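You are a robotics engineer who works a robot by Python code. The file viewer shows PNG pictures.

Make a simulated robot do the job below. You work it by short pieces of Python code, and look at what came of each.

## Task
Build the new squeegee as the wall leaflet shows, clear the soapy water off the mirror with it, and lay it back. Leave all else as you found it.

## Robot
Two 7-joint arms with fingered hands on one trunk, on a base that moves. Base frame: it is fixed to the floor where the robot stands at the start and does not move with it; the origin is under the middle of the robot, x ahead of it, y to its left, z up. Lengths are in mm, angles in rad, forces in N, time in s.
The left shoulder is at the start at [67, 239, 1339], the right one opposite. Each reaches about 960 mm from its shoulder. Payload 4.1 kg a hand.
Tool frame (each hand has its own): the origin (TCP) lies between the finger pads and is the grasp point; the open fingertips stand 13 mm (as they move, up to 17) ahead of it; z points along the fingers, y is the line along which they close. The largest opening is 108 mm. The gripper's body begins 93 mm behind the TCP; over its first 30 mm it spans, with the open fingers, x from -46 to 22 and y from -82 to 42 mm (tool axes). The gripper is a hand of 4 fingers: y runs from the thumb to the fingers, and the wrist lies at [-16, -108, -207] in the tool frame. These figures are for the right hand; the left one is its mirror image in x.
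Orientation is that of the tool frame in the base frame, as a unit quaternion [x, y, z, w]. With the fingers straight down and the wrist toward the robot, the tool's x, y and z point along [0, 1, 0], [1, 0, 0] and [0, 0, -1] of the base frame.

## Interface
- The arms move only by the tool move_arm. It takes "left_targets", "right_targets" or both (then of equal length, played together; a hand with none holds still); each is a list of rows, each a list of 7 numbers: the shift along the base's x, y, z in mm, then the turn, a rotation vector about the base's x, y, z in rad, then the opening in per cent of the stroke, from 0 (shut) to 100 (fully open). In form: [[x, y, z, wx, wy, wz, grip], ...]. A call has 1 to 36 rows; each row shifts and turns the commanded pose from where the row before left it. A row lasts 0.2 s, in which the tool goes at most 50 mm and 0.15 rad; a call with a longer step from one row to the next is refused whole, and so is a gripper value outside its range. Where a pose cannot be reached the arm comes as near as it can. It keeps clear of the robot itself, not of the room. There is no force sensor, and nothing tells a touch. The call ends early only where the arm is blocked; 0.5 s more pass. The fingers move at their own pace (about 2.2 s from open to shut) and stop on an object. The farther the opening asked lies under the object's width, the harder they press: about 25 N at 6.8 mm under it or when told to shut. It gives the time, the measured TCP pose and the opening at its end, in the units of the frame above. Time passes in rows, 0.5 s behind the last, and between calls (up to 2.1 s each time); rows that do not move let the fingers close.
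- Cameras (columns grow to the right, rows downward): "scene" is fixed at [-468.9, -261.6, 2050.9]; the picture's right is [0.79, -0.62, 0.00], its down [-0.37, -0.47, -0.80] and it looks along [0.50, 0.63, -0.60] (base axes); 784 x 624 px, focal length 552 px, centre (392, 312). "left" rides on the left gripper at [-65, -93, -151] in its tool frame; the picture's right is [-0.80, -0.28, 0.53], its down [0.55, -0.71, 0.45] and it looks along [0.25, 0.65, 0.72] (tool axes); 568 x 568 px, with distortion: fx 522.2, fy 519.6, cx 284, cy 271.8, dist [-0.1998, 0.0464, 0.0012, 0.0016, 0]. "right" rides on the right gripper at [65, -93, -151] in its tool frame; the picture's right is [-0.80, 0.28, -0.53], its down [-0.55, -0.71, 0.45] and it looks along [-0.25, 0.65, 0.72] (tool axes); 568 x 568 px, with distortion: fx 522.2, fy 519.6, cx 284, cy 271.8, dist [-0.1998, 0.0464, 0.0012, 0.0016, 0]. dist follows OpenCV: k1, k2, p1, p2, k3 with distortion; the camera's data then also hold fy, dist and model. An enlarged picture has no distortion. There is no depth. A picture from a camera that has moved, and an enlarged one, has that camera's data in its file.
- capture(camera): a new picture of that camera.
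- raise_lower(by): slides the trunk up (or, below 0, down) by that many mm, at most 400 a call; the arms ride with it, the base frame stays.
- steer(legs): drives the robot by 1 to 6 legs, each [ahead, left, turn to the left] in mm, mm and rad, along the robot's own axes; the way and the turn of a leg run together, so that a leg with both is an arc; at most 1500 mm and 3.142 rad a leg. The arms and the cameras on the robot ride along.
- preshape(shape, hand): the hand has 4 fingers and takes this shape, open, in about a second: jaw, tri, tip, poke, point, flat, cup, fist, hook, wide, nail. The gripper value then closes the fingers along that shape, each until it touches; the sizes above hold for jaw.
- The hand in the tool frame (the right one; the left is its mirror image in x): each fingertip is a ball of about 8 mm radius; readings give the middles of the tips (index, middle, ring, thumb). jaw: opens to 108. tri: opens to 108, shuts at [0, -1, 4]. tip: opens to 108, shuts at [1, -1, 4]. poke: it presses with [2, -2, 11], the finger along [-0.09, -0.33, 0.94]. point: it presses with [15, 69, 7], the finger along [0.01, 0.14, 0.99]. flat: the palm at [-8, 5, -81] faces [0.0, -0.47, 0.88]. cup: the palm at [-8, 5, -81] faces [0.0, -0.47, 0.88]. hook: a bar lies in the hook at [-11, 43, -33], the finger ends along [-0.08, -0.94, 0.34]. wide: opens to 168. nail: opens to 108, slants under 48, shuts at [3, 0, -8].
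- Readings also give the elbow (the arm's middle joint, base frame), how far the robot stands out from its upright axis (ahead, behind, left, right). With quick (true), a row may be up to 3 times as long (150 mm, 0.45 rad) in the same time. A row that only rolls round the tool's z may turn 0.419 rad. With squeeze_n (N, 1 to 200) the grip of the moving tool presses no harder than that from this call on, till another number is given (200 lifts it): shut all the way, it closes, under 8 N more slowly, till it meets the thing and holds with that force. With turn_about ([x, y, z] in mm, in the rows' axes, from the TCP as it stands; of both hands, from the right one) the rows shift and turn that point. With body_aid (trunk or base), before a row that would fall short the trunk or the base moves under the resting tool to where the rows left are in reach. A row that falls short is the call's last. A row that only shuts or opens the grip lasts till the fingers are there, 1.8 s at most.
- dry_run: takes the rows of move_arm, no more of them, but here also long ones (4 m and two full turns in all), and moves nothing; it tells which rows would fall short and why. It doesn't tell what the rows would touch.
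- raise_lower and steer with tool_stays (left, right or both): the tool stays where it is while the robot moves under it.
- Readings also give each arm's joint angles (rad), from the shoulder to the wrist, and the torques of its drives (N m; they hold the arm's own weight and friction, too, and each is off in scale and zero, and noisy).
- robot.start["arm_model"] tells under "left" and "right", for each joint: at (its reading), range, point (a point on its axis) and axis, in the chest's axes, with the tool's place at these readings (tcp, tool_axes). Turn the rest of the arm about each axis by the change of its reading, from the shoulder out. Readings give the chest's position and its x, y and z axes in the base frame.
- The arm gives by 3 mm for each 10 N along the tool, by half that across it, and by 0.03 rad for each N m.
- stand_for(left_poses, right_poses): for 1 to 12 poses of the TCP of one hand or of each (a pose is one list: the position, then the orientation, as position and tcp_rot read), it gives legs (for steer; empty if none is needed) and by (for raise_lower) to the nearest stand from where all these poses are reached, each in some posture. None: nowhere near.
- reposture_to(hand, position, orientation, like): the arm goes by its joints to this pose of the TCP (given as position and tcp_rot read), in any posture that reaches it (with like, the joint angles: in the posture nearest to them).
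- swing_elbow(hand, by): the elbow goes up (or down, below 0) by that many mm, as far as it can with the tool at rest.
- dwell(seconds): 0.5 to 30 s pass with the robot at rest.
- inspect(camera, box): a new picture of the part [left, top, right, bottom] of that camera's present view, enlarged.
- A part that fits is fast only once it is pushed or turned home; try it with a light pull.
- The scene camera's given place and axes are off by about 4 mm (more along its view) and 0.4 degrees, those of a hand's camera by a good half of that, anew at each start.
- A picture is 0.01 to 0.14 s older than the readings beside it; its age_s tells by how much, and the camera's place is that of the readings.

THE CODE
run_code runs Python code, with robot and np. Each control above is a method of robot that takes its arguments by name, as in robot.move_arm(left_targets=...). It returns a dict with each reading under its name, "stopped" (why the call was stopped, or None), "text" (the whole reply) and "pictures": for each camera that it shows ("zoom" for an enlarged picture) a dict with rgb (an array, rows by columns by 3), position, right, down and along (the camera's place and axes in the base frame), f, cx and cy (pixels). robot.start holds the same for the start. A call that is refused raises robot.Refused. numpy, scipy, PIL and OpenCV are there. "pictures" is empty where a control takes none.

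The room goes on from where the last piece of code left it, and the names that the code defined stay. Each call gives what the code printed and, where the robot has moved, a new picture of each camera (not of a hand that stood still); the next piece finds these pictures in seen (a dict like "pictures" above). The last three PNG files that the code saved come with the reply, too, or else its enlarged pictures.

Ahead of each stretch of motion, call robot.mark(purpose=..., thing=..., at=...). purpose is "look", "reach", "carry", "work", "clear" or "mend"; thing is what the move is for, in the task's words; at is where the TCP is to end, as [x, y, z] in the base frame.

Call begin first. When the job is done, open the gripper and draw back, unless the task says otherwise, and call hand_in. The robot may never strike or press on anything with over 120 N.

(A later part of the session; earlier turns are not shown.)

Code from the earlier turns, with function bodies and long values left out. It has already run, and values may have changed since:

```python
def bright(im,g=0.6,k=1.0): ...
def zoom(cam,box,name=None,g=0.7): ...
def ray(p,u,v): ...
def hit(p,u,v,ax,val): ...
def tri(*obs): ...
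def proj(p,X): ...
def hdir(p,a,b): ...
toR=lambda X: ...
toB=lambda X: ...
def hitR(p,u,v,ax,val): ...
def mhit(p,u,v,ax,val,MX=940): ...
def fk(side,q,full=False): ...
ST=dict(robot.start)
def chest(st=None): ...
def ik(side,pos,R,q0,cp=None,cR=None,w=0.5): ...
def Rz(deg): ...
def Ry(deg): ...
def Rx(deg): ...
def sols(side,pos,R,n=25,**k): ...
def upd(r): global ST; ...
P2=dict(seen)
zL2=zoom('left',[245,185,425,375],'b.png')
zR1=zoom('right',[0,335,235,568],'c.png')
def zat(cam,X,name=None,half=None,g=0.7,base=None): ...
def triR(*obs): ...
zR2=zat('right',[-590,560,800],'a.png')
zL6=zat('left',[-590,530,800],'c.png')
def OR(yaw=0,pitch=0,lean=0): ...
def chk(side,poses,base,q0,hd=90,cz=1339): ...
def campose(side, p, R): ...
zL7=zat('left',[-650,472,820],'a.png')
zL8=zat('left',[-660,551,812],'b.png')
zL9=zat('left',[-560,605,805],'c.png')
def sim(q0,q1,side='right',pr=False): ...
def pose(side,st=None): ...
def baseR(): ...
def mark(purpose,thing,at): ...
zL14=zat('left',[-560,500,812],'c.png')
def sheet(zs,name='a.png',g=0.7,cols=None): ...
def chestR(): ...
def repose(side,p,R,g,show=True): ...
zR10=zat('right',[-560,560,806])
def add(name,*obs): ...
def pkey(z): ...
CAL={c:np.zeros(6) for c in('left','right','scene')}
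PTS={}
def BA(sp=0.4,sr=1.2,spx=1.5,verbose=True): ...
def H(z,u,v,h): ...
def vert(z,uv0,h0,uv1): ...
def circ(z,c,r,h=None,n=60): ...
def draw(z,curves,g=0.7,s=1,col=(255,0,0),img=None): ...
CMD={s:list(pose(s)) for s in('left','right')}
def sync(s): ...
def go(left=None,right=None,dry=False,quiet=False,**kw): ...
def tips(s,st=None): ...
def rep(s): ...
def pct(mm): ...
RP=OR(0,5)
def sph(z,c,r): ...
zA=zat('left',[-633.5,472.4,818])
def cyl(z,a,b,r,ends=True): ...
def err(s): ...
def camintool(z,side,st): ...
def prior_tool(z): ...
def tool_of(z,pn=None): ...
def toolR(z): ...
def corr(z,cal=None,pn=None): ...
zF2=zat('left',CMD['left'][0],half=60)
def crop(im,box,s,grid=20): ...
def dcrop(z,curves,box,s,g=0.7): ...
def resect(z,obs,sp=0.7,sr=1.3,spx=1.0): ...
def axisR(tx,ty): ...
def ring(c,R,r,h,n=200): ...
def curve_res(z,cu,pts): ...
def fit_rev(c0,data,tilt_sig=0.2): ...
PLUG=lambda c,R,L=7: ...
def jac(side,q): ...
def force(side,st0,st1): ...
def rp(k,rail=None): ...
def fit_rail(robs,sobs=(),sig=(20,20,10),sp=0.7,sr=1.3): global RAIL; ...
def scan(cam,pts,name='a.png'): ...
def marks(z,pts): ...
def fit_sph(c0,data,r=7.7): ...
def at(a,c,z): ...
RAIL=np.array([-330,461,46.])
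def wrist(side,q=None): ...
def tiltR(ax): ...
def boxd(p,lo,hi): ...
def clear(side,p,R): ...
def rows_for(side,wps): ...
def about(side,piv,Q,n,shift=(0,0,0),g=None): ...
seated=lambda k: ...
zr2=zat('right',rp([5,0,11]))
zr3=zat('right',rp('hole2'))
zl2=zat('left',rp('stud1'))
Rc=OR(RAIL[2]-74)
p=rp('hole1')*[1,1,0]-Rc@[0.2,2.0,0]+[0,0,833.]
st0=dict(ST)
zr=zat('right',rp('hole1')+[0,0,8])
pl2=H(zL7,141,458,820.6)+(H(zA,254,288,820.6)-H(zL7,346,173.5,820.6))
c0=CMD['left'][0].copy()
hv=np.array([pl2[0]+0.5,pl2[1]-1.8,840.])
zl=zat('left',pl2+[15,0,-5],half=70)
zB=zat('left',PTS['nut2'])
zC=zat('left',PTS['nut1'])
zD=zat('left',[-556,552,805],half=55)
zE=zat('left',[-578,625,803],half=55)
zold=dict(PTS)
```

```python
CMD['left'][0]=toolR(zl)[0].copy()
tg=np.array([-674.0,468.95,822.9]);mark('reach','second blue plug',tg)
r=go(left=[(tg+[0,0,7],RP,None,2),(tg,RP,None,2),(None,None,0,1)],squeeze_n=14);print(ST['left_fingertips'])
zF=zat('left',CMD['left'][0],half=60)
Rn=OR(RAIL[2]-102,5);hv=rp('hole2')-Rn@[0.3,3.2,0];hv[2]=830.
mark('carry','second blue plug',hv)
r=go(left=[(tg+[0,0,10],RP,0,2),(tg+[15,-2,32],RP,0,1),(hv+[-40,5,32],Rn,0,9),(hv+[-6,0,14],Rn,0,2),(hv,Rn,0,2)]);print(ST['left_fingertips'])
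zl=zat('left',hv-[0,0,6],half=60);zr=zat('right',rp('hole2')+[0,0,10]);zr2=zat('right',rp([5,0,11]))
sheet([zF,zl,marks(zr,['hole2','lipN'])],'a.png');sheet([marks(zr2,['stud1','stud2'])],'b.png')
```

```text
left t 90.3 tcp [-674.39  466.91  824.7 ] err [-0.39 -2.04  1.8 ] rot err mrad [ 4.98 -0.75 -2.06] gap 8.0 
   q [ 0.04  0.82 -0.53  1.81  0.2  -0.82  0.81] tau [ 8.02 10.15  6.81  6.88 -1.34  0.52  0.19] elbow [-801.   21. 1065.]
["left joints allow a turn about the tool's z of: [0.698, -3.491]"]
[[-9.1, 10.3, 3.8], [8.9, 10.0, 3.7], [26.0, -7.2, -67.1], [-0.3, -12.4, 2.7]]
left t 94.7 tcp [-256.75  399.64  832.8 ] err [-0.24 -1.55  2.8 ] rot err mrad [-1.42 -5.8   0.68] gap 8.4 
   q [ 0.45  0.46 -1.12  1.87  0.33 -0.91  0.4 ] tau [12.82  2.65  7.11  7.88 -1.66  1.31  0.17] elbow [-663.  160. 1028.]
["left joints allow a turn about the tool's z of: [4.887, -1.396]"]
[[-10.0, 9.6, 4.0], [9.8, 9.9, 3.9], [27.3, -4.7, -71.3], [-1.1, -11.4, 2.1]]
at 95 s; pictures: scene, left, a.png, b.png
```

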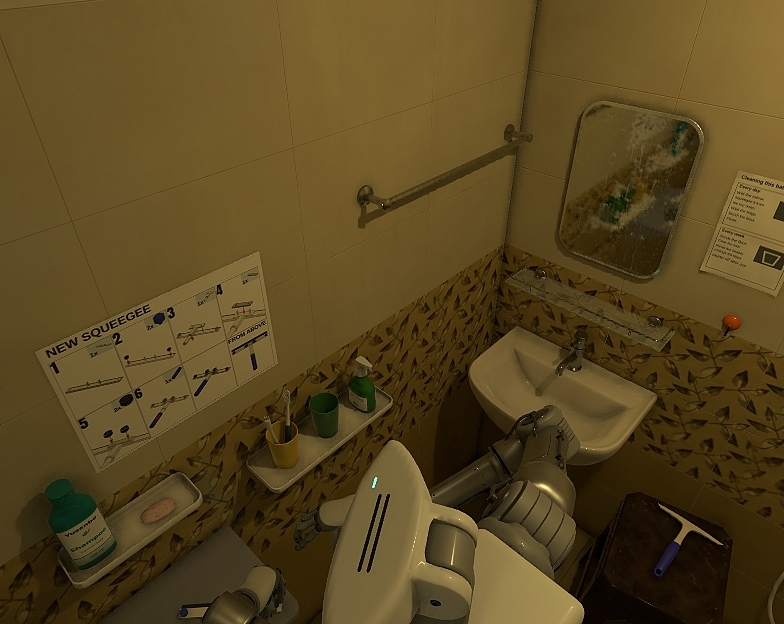

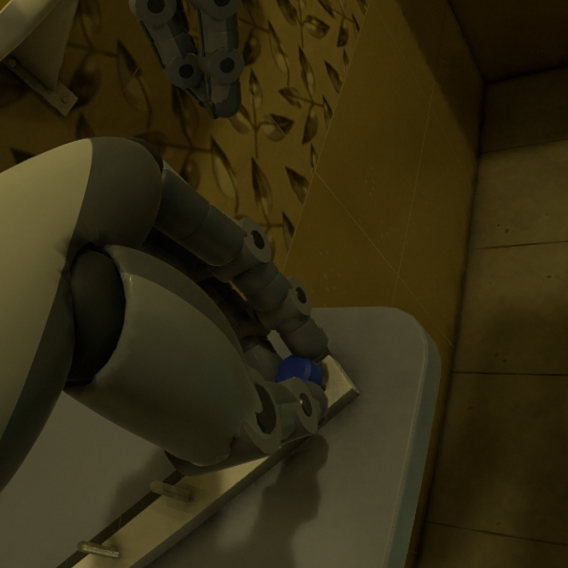

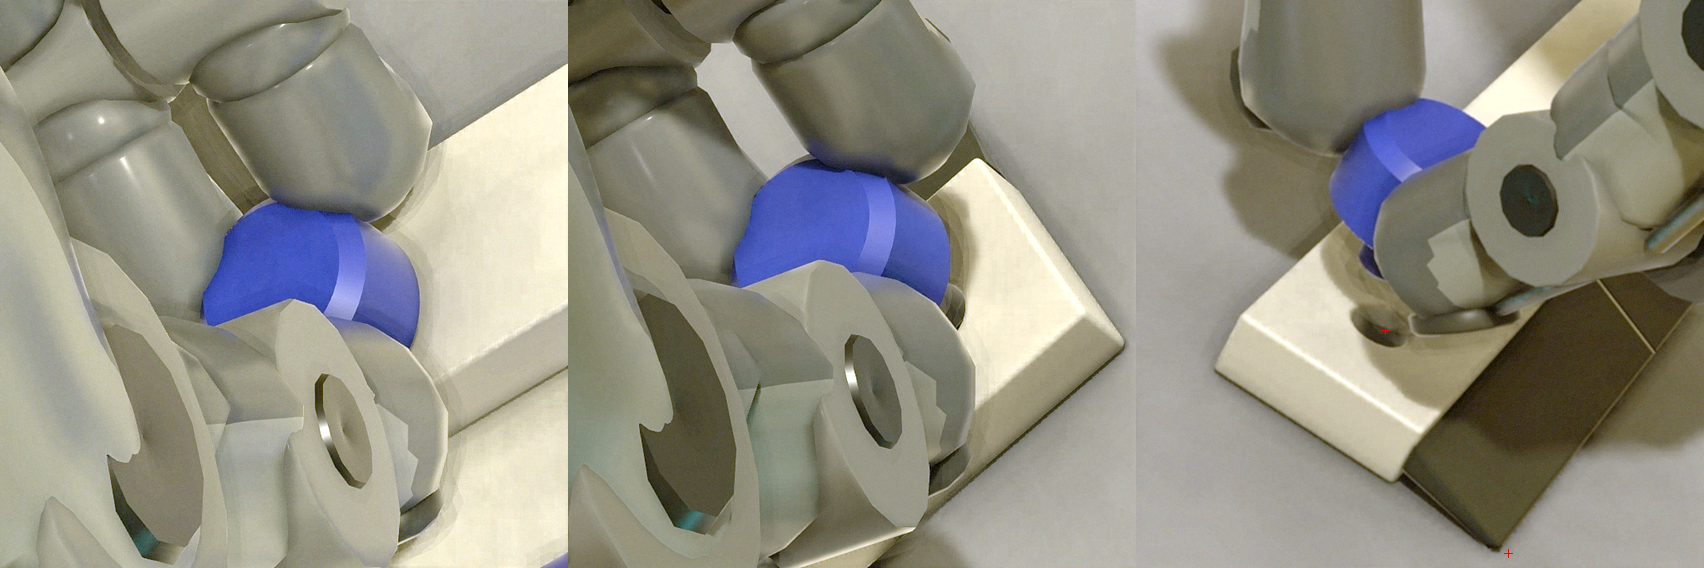

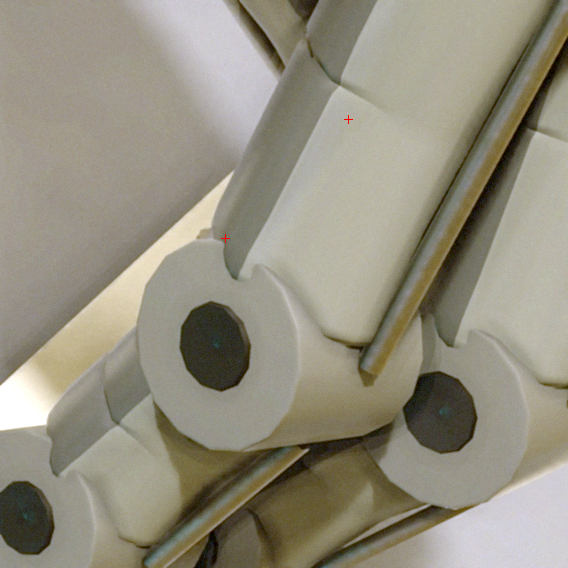

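```python
zl2=zat('left',rp([0,0,18]),half=70)
sheet([crop(zl,(150,140,400,330),3),crop(zr,(170,80,370,360),3),marks(zl2,['stud1','stud2'])],'a.png')
```

```text
at 95 s; pictures: a.png
```

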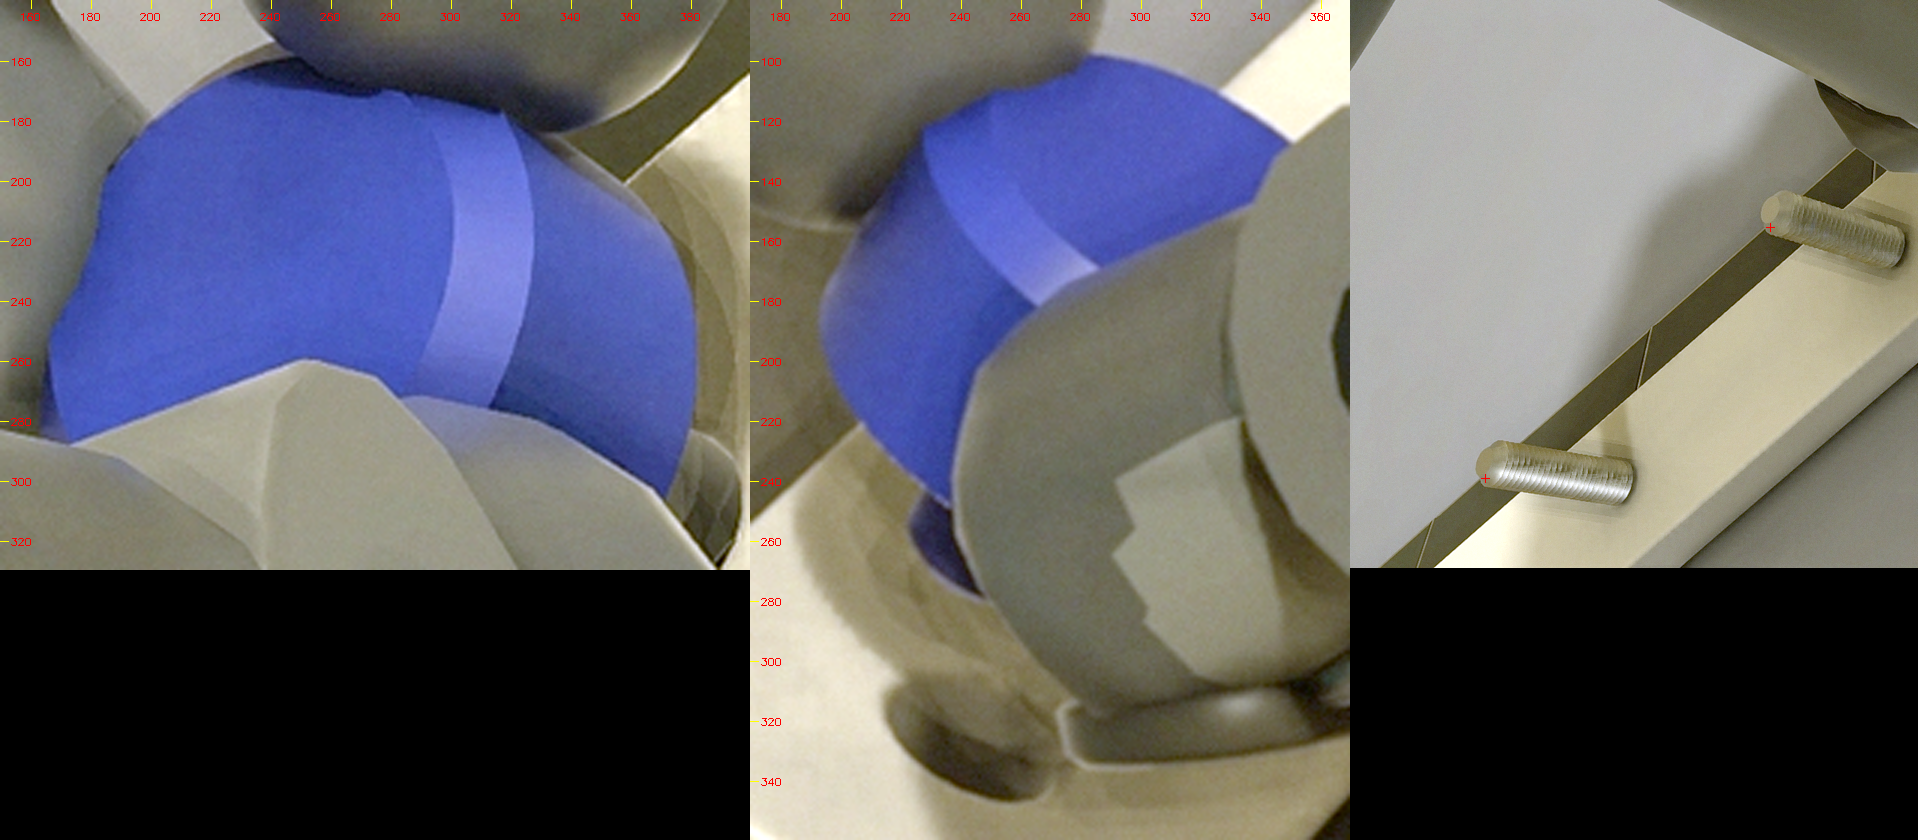

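```python
fit_rail([(zr,'hole2',242,325),(zr,'lipN',362,550),(zr,'rNB',106,314),(zr,'rNF',289,427),(zr,'seam4',518,352),(zl,'rNB',516,313),(zl,'rNF',407,159),(zl2,'stud2',420,211),(zl2,'stud1',134,463),(zl2,'seam3',300,326)])
data=[(zl,6.5,0,[(293,180),(300,200),(300,228),(291,255),(167,255),(172,275),(205,177),(228,163)]),(zl,8,-1.5,[(319,181),(327,205),(325,240),(316,270)]),(zl,8,-10,[(365,206),(377,228),(382,255),(380,283),(373,303)]),
 (zr,6.5,0,[(250,125),(256,140),(270,157),(284,167),(290,98),(315,106),(345,125)]),(zr,8,-1.5,[(227,127),(233,147),(248,167),(264,181)]),(zr,8,-10,[(193,187),(198,208),(214,230),(233,247)]),(zr,2.5,-16.7,[(223,258),(230,270),(245,279)])]
c,R=fit_rev(rp('hole2')+[0,0,23],data,tilt_sig=1)
print('pin tip',c+R@[0,0,-17],'hole',rp('hole2'),'tool',toolR(zl)[0],'CMD',CMD['left'][0],'axis in tool',toolR(zl)[1].T@R[:,2],'top in tool',toolR(zl)[1].T@(c-toolR(zl)[0]))
sheet([draw(z,PLUG(c,R)+[circ(None,rp('hole2'),3)]) for z in(zl,zr)])
```

```text
left [-0.48 -0.25 -1.27 -0.39 -0.68 -0.18]
right [ 0.47  0.25 -0.82  0.4  -0.41  0.08]
RAIL [-325.47  470.08   46.83] res [  -1.4   -2.     1.7   -2.1    1.     1.    -3.4    4.7    0.2    0.2   -1.6    0.2    0.7   -0.2   -0.2    1.7   -0.1    0.1  226.3 -196.4]
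centre [-255.04  401.03  830.33] axis [-0.01  0.01  1.  ] rms 1.41
pin tip [-254.87  400.93  813.33] hole [-253.41  402.21  807.56] tool [-257.95  399.53  831.24] CMD [-256.51  401.19  830.  ] axis in tool [ 0.    0.09 -1.  ] top in tool [-0.45  3.15  1.2 ]
at 95 s; pictures: a.png
```

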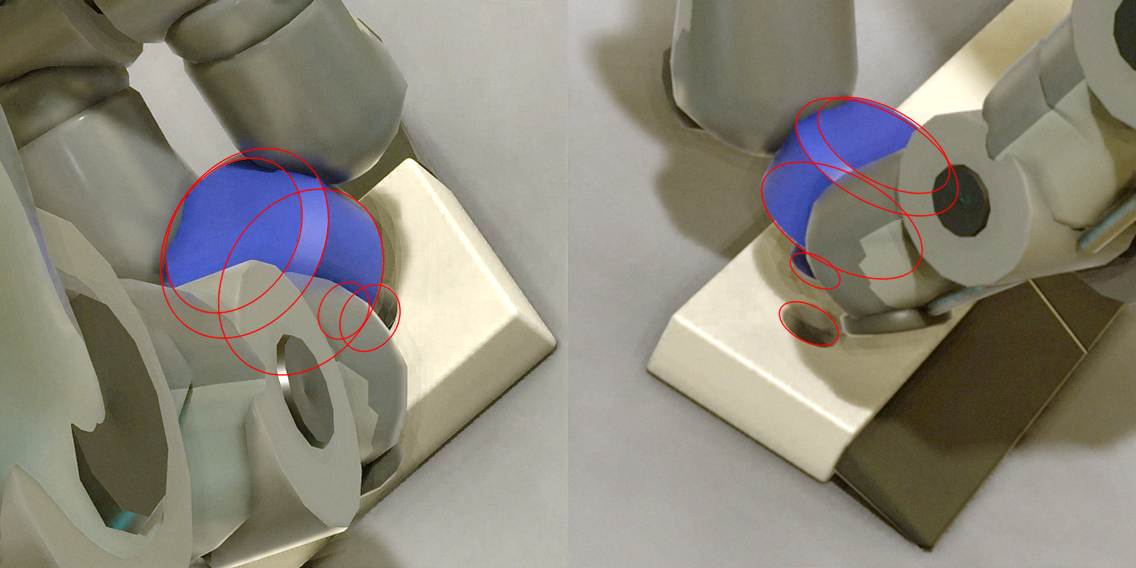

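```python
CMD['left'][0]=toolR(zl)[0].copy();st0=dict(ST)
p=CMD['left'][0]+[1.5,1.35,0];mark('work','second blue plug',p-[0,0,11])
r=go(left=[(p-[0,0,3.5],None,0,2),(p-[0,0,11],None,0,5)]);print(ST['left_fingertips'],force('left',st0,ST))
zl=zat('left',rp('hole2')+[0,0,12],half=60);zr=zat('right',rp('hole2')+[0,0,10])
sheet([zl,marks(zr,['lipN','rNB'])],'a.png')
```

```text
left t 96.6 tcp [-255.94  400.33  823.  ] err [ 0.51 -0.55  2.76] rot err mrad [ -1.82 -10.25   0.55] gap 8.5 
   q [ 0.44  0.45 -1.12  1.84  0.33 -0.88  0.39] tau [ 9.97  2.95  6.02  5.63 -1.27  0.05  0.05] elbow [-659.  159. 1025.]
["left joints allow a turn about the tool's z of: [4.887, -1.222]"]
[[-10.0, 9.6, 4.0], [10.3, 10.5, 6.1], [27.3, -4.7, -71.3], [-1.1, -11.4, 2.1]] [2.28 0.97 4.78]
at 97 s; pictures: scene, left, a.png
```

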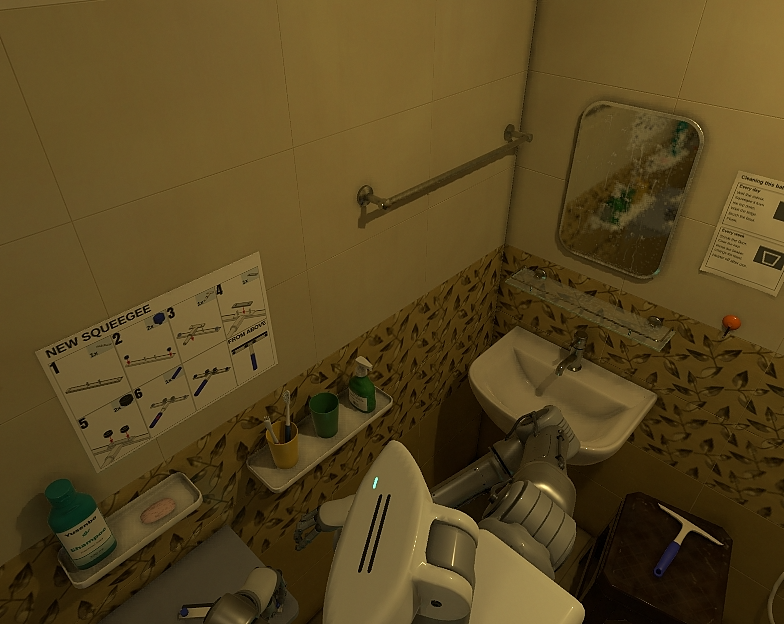

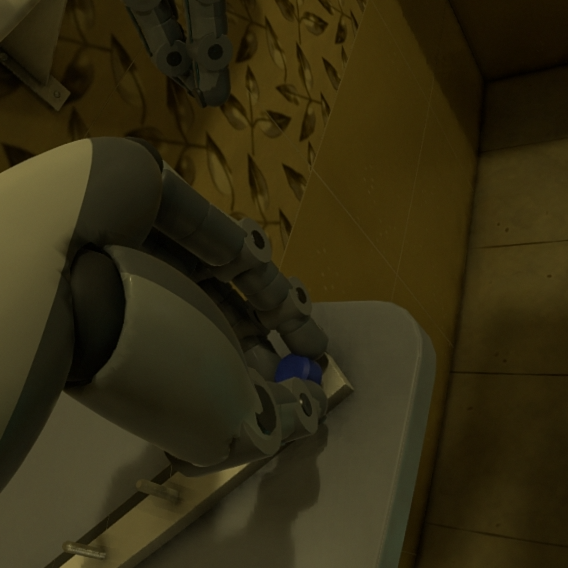

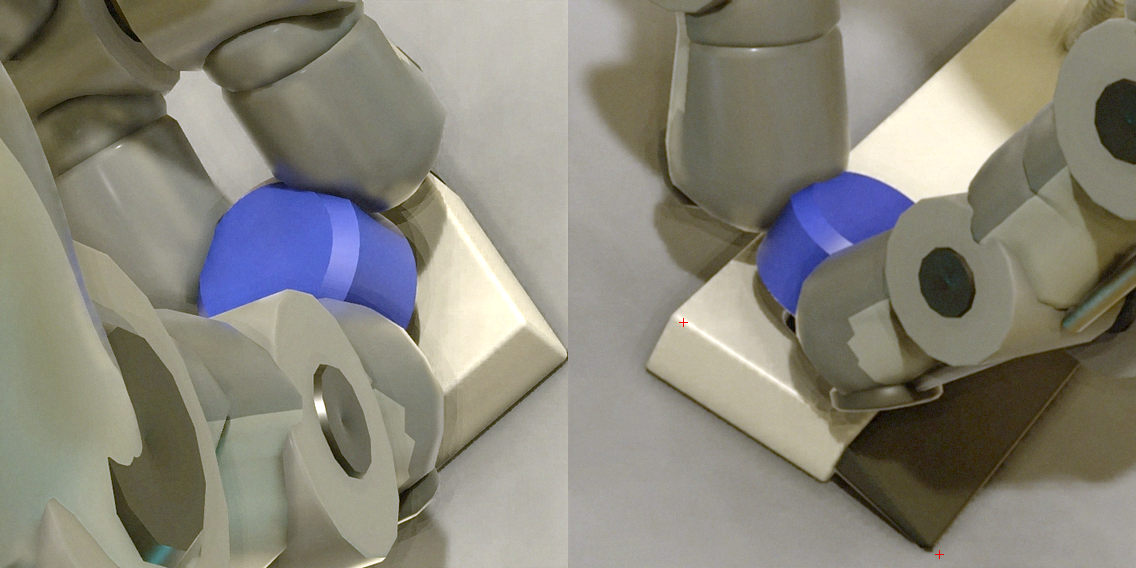

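```python
tg=CMD['left'][0]-[0,0,8];mark('work','second blue plug',tg)
r=go(left=[(tg,None,0,5)]);print(ST['left_fingertips'],force('left',st0,ST))
zl=zat('left',rp('hole2')+[0,0,12],half=60);zr=zat('right',rp('hole2')+[0,0,10])
sheet([zl,crop(marks(zr,['lipN','rNB']),(100,150,380,440),3)],'a.png')
```

```text
left t 98.1 tcp [-254.85  400.16  819.1 ] err [ 1.6  -0.72  6.86] rot err mrad [  5.38 -10.     0.82] gap 10.7 
   q [ 0.43  0.45 -1.12  1.82  0.32 -0.86  0.39] tau [ 6.97  4.91  3.08  2.37 -0.17 -1.34 -0.01] elbow [-659.  157. 1022.]
["left joints allow a turn about the tool's z of: [4.887, -1.222]"]
[[-8.9, 9.9, 3.8], [9.8, 8.7, 4.0], [27.3, -4.7, -71.3], [0.6, -14.2, 2.1]] [ 3.65  3.31 12.83]
at 98 s; pictures: scene, left, a.png
```

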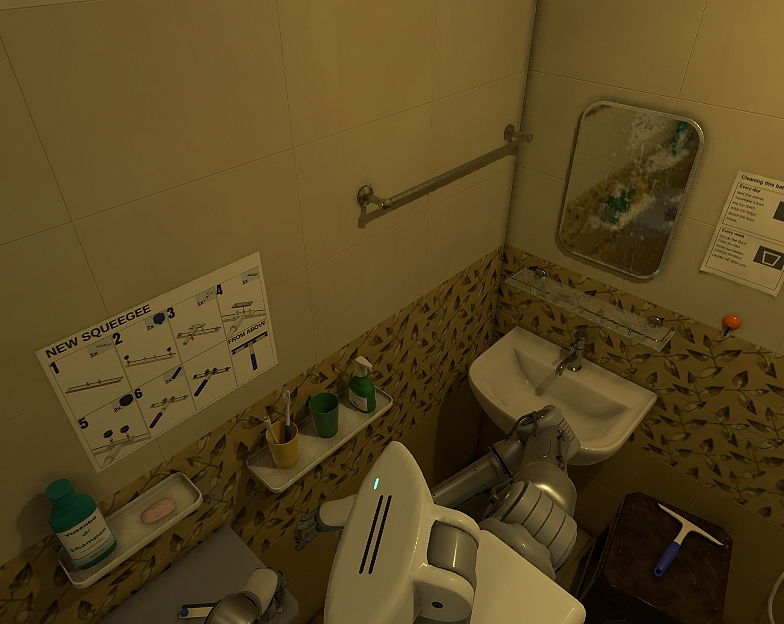

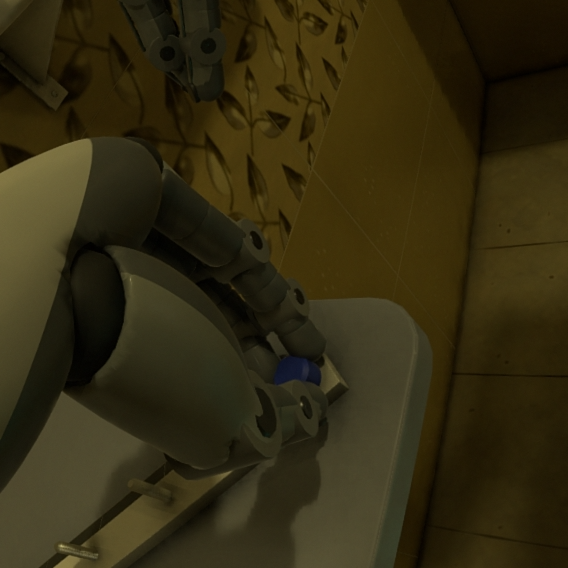

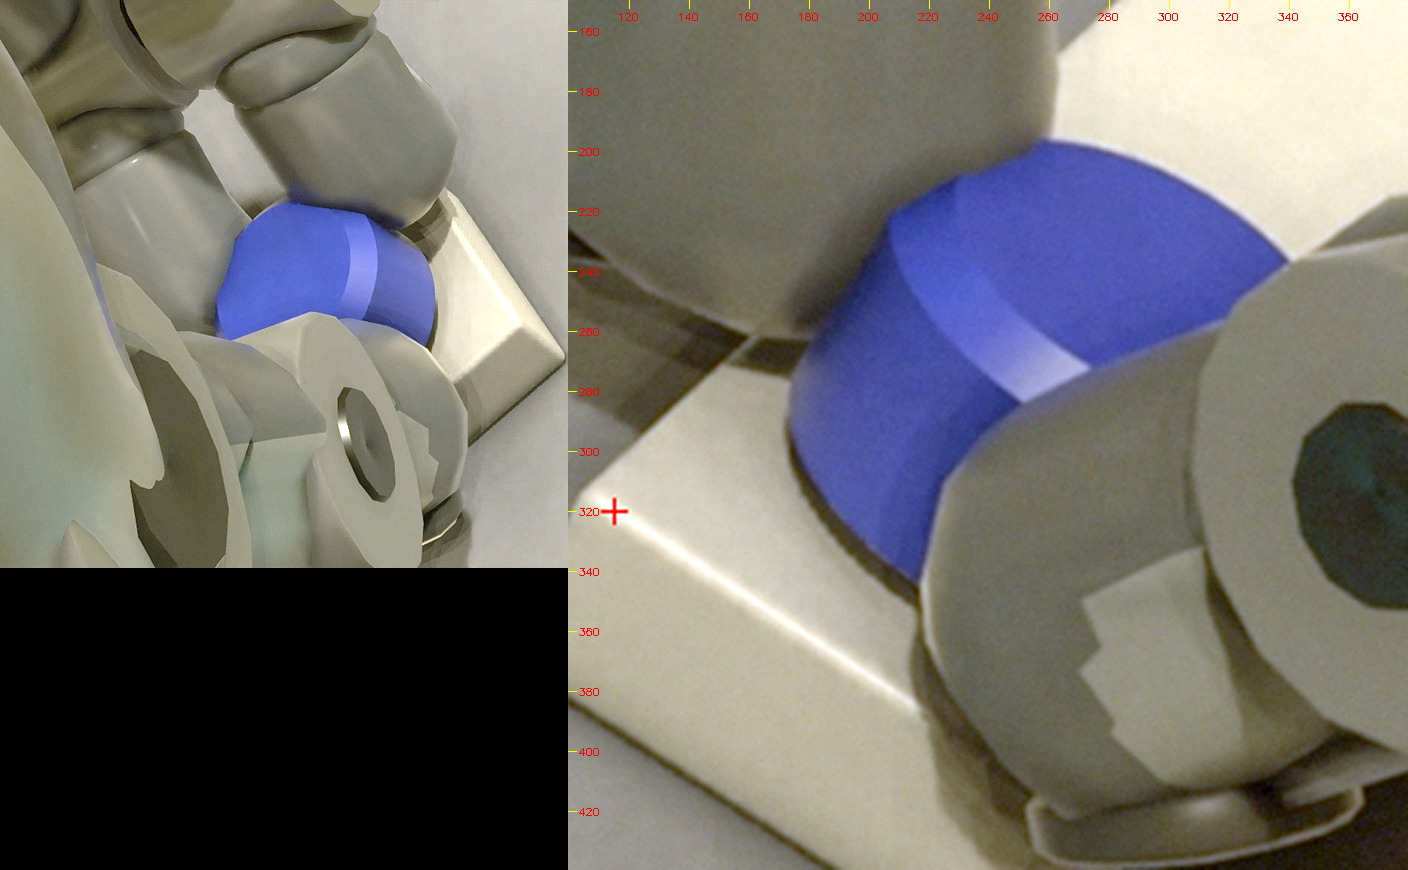

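```python
c0=CMD['left'][0].copy();Rc=OR(RAIL[2]-102);p=rp('hole2')*[1,1,0]-Rc@[0.2,2.0,0]+[0,0,831.5]
mark('work','second blue plug',p-[0,0,6])
r=go(left=[(c0+[0,0,7],None,pct(17),2),(c0+[0,0,8],None,pct(17),2),(p,Rc,pct(17),2),(p,Rc,pct(5),3),(p-[0,0,12.5],Rc,None,5)],squeeze_n=200);print(ST['left_fingertips'],force('left',st0,ST))
zl=zat('left',rp('hole2')+[0,0,12],half=60);zr=zat('right',rp('hole2')+[0,0,10])
sheet([zl,crop(marks(zr,['lipN','rNB']),(100,150,380,440),3)],'a.png')
```

```text
left t 102.2 tcp [-255.09  400.6   824.  ] err [-0.15 -0.3   5.  ] rot err mrad [ 0.64 -2.75 -1.8 ] gap 5.4 
   q [ 0.5   0.43 -1.14  1.83  0.39 -0.99  0.4 ] tau [ 9.84  3.06  5.08  4.4  -0.42  0.04  0.04] elbow [-652.  180. 1033.]
["left joints allow a turn about the tool's z of: [3.84, -1.396]"]
[[-9.2, 10.8, 3.8], [10.4, 9.6, 4.3], [27.2, -7.6, -59.4], [0.3, -11.8, 2.7]] [0.69 1.67 8.96]
at 102 s; pictures: scene, left, a.png
```

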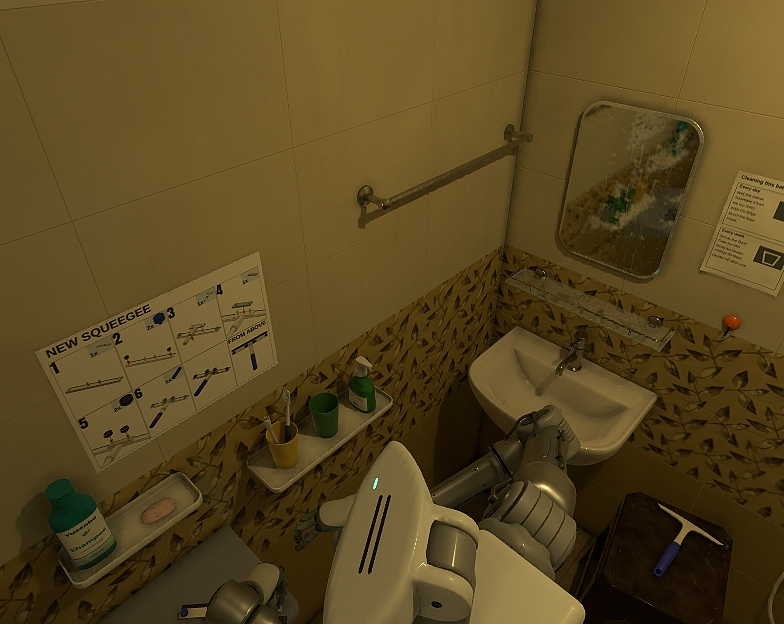

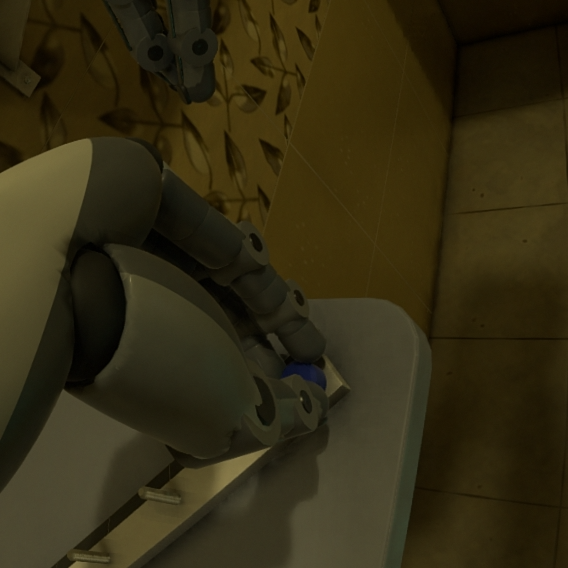

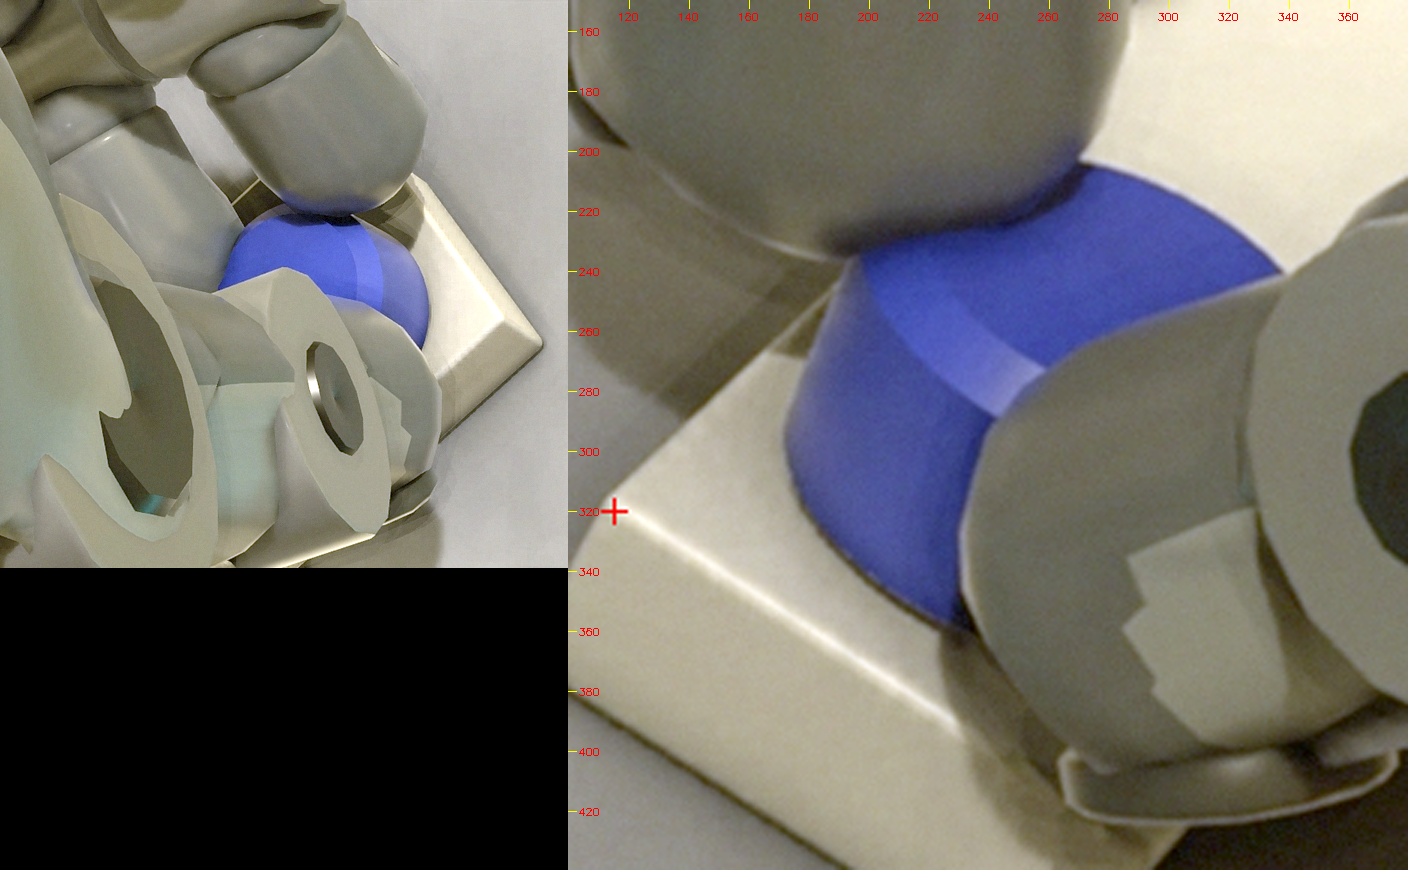

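```python
T_=lambda *o:triR(*[(corr(z),u,v) for z,u,v in o])
for n,o in dict(FF=((zL9,402,260),(zD,172,100),(zR2,283,254),(zR10,410,189)),FB=((zL9,318,358),(zD,15,196),(zR2,219,219),(zR10,382,131)),NB=((zL6,441,168),(zL14,207,253),(zD,374,553),(zR2,42,475)),NF=((zL6,530,62),(zL14,303,136),(zR2,116,509)),
   sF=((zL6,193,48),(zD,122,312),(zR2,152,310)),sN=((zL6,278,92),(zD,203,385),(zR2,108,370)),NBlow=((zL6,450,190),(zL14,222,263))).items(): print(n,*T_(*o))
print(PTS['neckA'],PTS['neckB'])
a=P2['right'];a['cam']='right';a['st']=zR2['st']
def rot_model(z,ax0,ax1,prof):
    out=[];ax0=np.array(ax0,float);u=np.array(ax1)-ax0;u/=np.linalg.norm(u)
    for s0,s1,r_ in prof: out+=cyl(z,ax0+u*s0,ax0+u*s1,r_)
    return out
ax0,ax1=[-555.3,551.2,811],[-680,551,811]
sheet([draw(z,rot_model(z,ax0,ax1,[(68,72,11),(72,120,8)])) for z in(zL2,zL8,zR1)],'a.png')
```

```text
FF [-545.62  587.61  804.99] [0.04 0.11 0.15 0.09]
FB [-564.94  587.96  806.52] [0.19 0.06 0.26 0.08]
NB [-565.1   513.73  807.51] [0.43 0.08 0.42 0.06]
NF [-545.52  514.49  804.21] [0.09 0.03 0.06]
sF [-565.89  559.7   807.75] [0.02 0.21 0.2 ]
sN [-566.24  541.45  809.9 ] [0.21 0.17 0.08]
NBlow [-565.63  514.04  802.72] [0.07 0.07]
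[-555.29  575.27  805.74] [-555.27  527.21  805.69]
at 102 s; pictures: a.png
```

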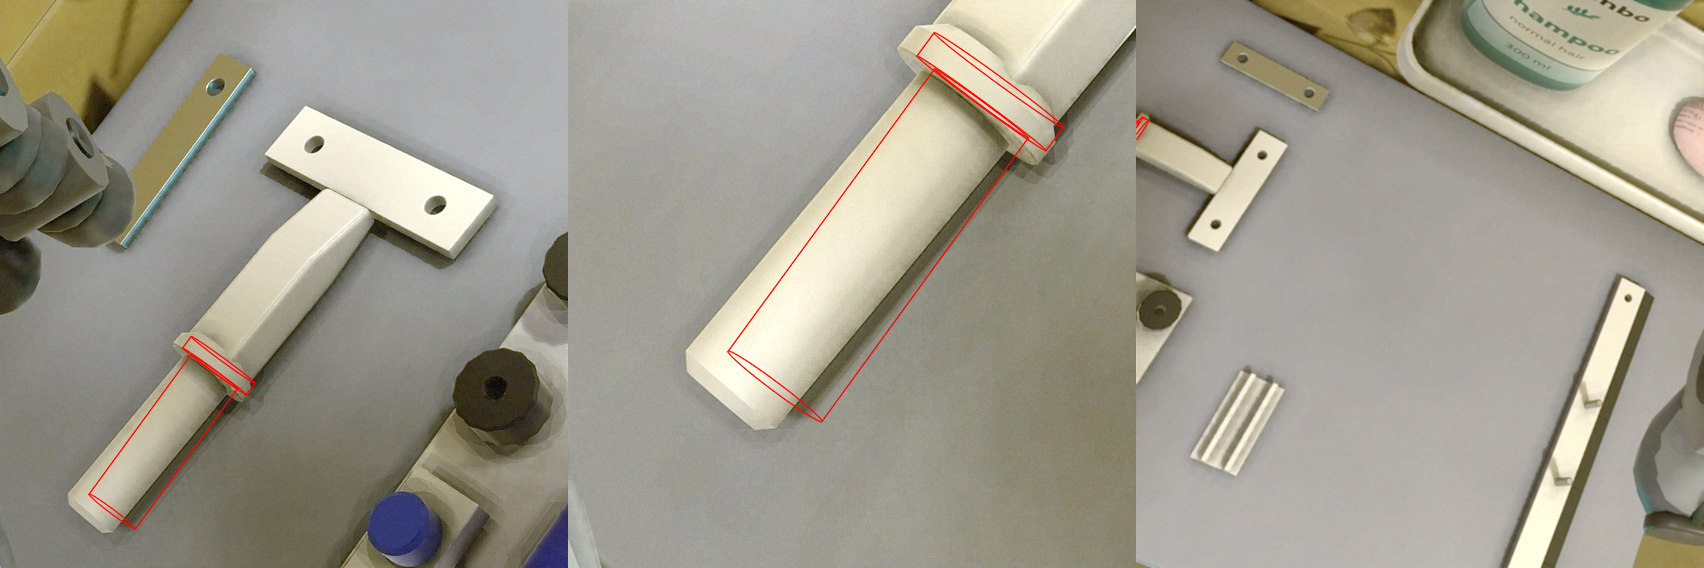

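```python
c0=CMD['left'][0].copy()
r=go(left=[(c0-[0,0,2.5],None,None,2)],quiet=True)
RN=OR(0,2,7);hv=np.array([-598.5,550.5,836.]);mark('reach','neck',hv)
r=go(left=[(c0+[0,0,14],None,None,2),(c0+[-15,5,42],None,pct(34),2),(hv+[30,-10,24],RN,None,8),(hv,RN,None,2)]);print(ST['left_fingertips'])
zN=zat('left',[-590,551,810],half=130);zD=zat('left',[-556,552,805],half=60);zE=zat('left',[-578,625,803],half=60);zB=zat('left',PTS['nut1'])
sheet([zN,marks(zD,[PTS['neckA'],PTS['neckB']]),marks(zE,[PTS['plateA'],PTS['plateB']])],'a.png')
zr=zat('right',rp('hole2')+[0,0,5]);zr2=zat('right',rp([5,0,11]));sheet([marks(zr,['lipN','rNB']),marks(zr2,['stud1','stud2']),marks(zB,[PTS['nut1']])],'b.png')
```

```text
["left joints allow a turn about the tool's z of: [3.84, -1.396]"]
left t 107.0 tcp [-598.21  549.76  835.9 ] err [ 0.29 -0.74 -0.1 ] rot err mrad [ 6.23 -2.8   1.55] gap 33.8 
   q [ 0.34  0.67 -0.7   1.65  0.15 -1.06  0.84] tau [13.02  8.55  7.9   6.58 -2.23  0.66  0.24] elbow [-745.  129. 1054.]
["left joints allow a turn about the tool's z of: [3.665, -2.793]"]
[[-8.3, 25.1, 3.6], [10.1, 25.4, 4.7], [27.2, -7.6, -59.4], [1.7, -24.4, 3.4]]
at 107 s; pictures: scene, left, a.png, b.png
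```

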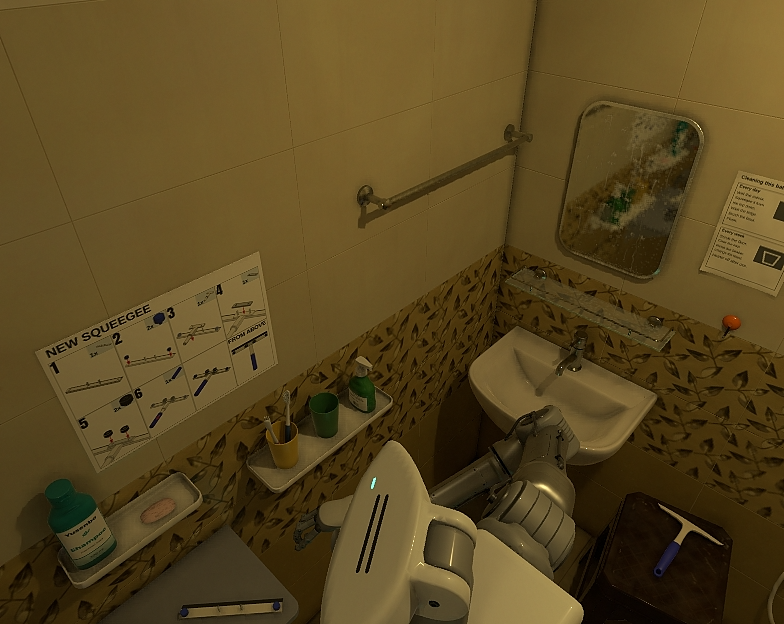

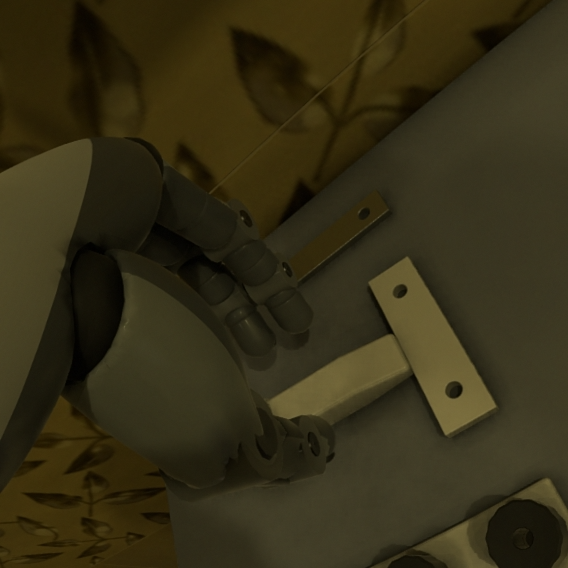

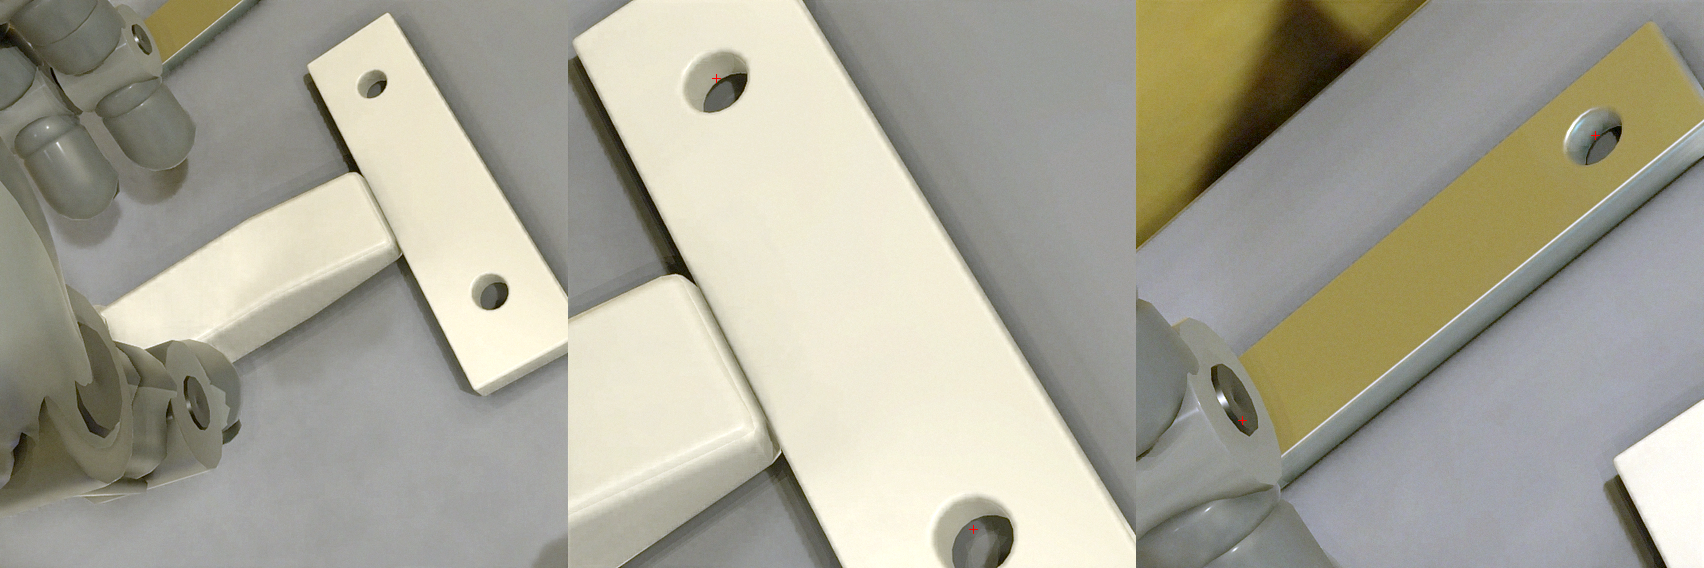

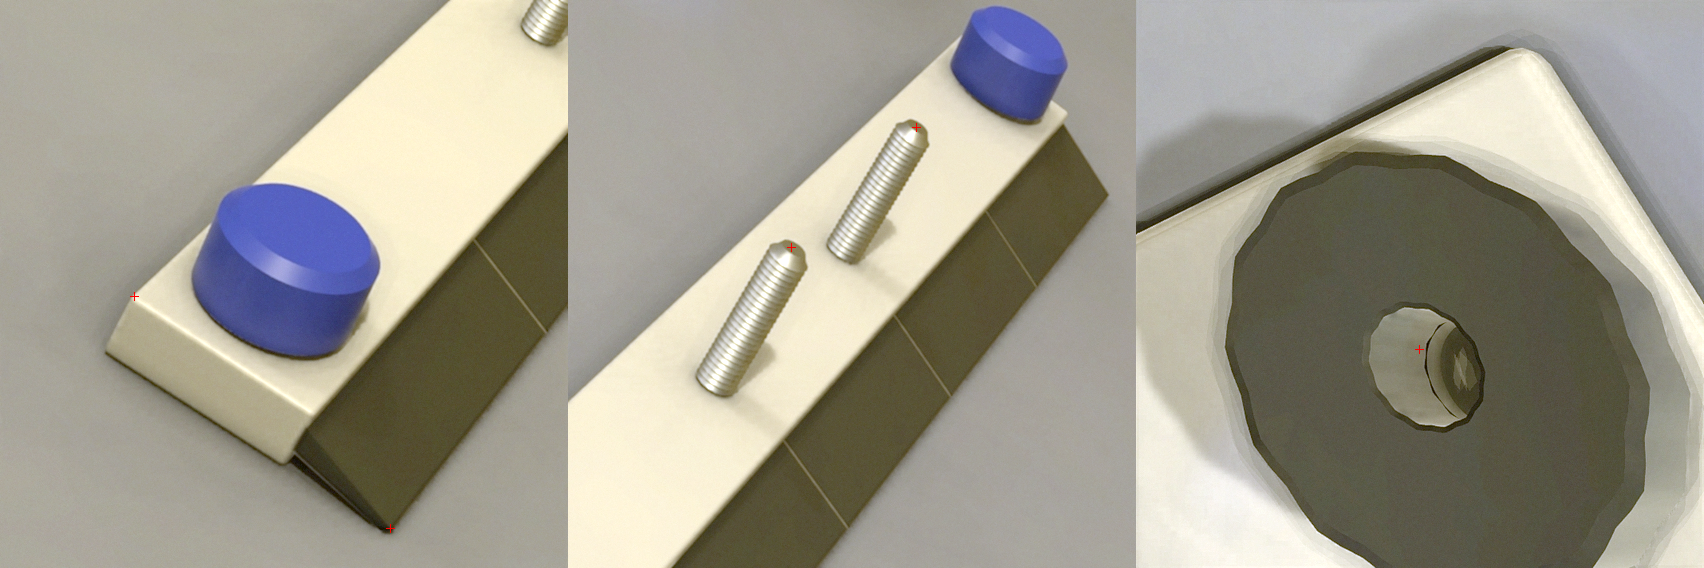

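```python
add('neckA',(zD,147,81));add('neckB',(zD,405,535));add('plateA',(zE,457,136));add('nut1',(zB,288,367))
BA(sp=0.7,sr=1.3,spx=1.0,verbose=False)
for k in('neckA','neckB','plateA','plateB','nut1','nut2'): print(k,PTS[k])
print(toolR(zD)[0],CMD['left'][0])
for n,o in dict(bendF=((zN,247,218),(zL6,77,149)),bendN=((zN,277,292),(zL6,163,187)),sF=((zN,352,173),(zL6,193,48)),sN=((zN,390,243),(zL6,278,92)),lowN=((zN,400,257),(zL6,289,118))).items(): print(n,*T_(*o))
fit_rail([(zr,'lipN',390,532),(zr,'rNB',133,298),(zr,'seam4',548,331),(zr2,'stud1',346,127),(zr2,'stud2',223,247),(zr2,'lipF',540,196),(zr2,'seam2',384,397)])
```

```text
neckA [-554.92  575.24  806.1 ]
neckB [-554.92  527.21  806.05]
plateA [-552.07  624.72  804.08]
plateB [-600.11  624.8   804.15]
nut1 [-554.14  472.02  819.24]
nut2 [-592.11  471.83  819.6 ]
[-598.73  550.59  835.9 ] [-598.5  550.5  836. ]
bendF [-587.29  561.35  813.65] [0.07 0.07]
bendN [-586.29  543.21  815.94] [0.1 0.1]
sF [-565.78  558.96  809.2 ] [0.15 0.15]
sN [-565.58  542.96  808.39] [0.28 0.28]
lowN [-566.85  542.71  802.95] [0.1 0.1]
right [-0.    0.   -0.58  0.18  0.29 -0.  ]
RAIL [-324.65  469.65   46.93] res [ 0.7 -1.1  0.2  0.3 -3.   1.7  1.3 -0.  -0.4  0.2  0.8 -0.3 -1.9 -0.3]
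at 107 s; pictures: none, as the robot has not moved
```

```python
CMD['left'][0]=toolR(zD)[0].copy()
tg=np.array([-600,551.3,814.8]);mark('reach','neck',tg)
r=go(left=[(tg+[0,0,8],RN,None,2),(tg,RN,None,2),(None,None,0,1)],squeeze_n=15);print(ST['left_fingertips'])
zF=zat('left',[-580,551,810],half=130)
hc=(PTS['neckA']+PTS['neckB'])/2;hcT=RN.T@(hc-tg);print(hcT)
RNp=OR(RAIL[2],2,0);hv=rp([0,0,21.1+4+5])-RNp@hcT;print(hv)
mark('carry','neck',hv)
r=go(left=[(tg+[0,0,12],RN,0,2),(tg+[15,-8,42],OR(3,2,5),0,2),(hv+[-20,5,16],RNp,0,7),(hv,RNp,0,3)]);print(ST['left_fingertips'])
zl=zat('left',rp([0,24,28]),half=60);zl2=zat('left',rp([0,-24,28]),half=60);zr=zat('right',rp([0,0,20]),half=55);zr3=zat('right',rp('hole2')+[0,0,5])
sheet([marks(zl,['stud1']),marks(zl2,['stud2']),marks(zr,['stud1','stud2'])],'a.png');sheet([zF,marks(zr3,['lipN','rNB'])],'b.png')
```

```text
left t 109.8 tcp [-599.41  549.84  814.3 ] err [ 0.59 -1.46 -0.5 ] rot err mrad [ 6.23 -2.8   1.55] gap 14.7 
   q [ 0.34  0.66 -0.72  1.59  0.13 -1.01  0.86] tau [13.22  8.47  8.77  6.79 -2.09  0.77  0.27] elbow [-739.  128. 1051.]
["left joints allow a turn about the tool's z of: [2.443, -2.618]"]
[[-9.1, 12.5, 4.0], [9.9, 13.4, 4.3], [27.0, -7.2, -65.6], [-0.4, -16.2, 2.6]]
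[-45.81  -0.38   3.16]
[-356.13  436.37  840.92]
left t 113.8 tcp [-357.34  435.6   840.5 ] err [-1.2  -0.77 -0.42] rot err mrad [ 4.32 -2.94 -1.66] gap 14.0 
   q [ 0.29  0.03 -0.82  1.58 -0.46 -1.82  1.61] tau [11.57 -2.17  3.19  8.04 -2.38  0.1   0.14] elbow [-513.  106.  975.]
["left joints allow a turn about the tool's z of: [6.109, -0.349]"]
[[-9.9, 13.5, 3.3], [8.7, 13.3, 4.5], [27.5, -5.4, -71.0], [-0.4, -16.2, 2.6]]
at 114 s; pictures: scene, left, a.png, b.png
```

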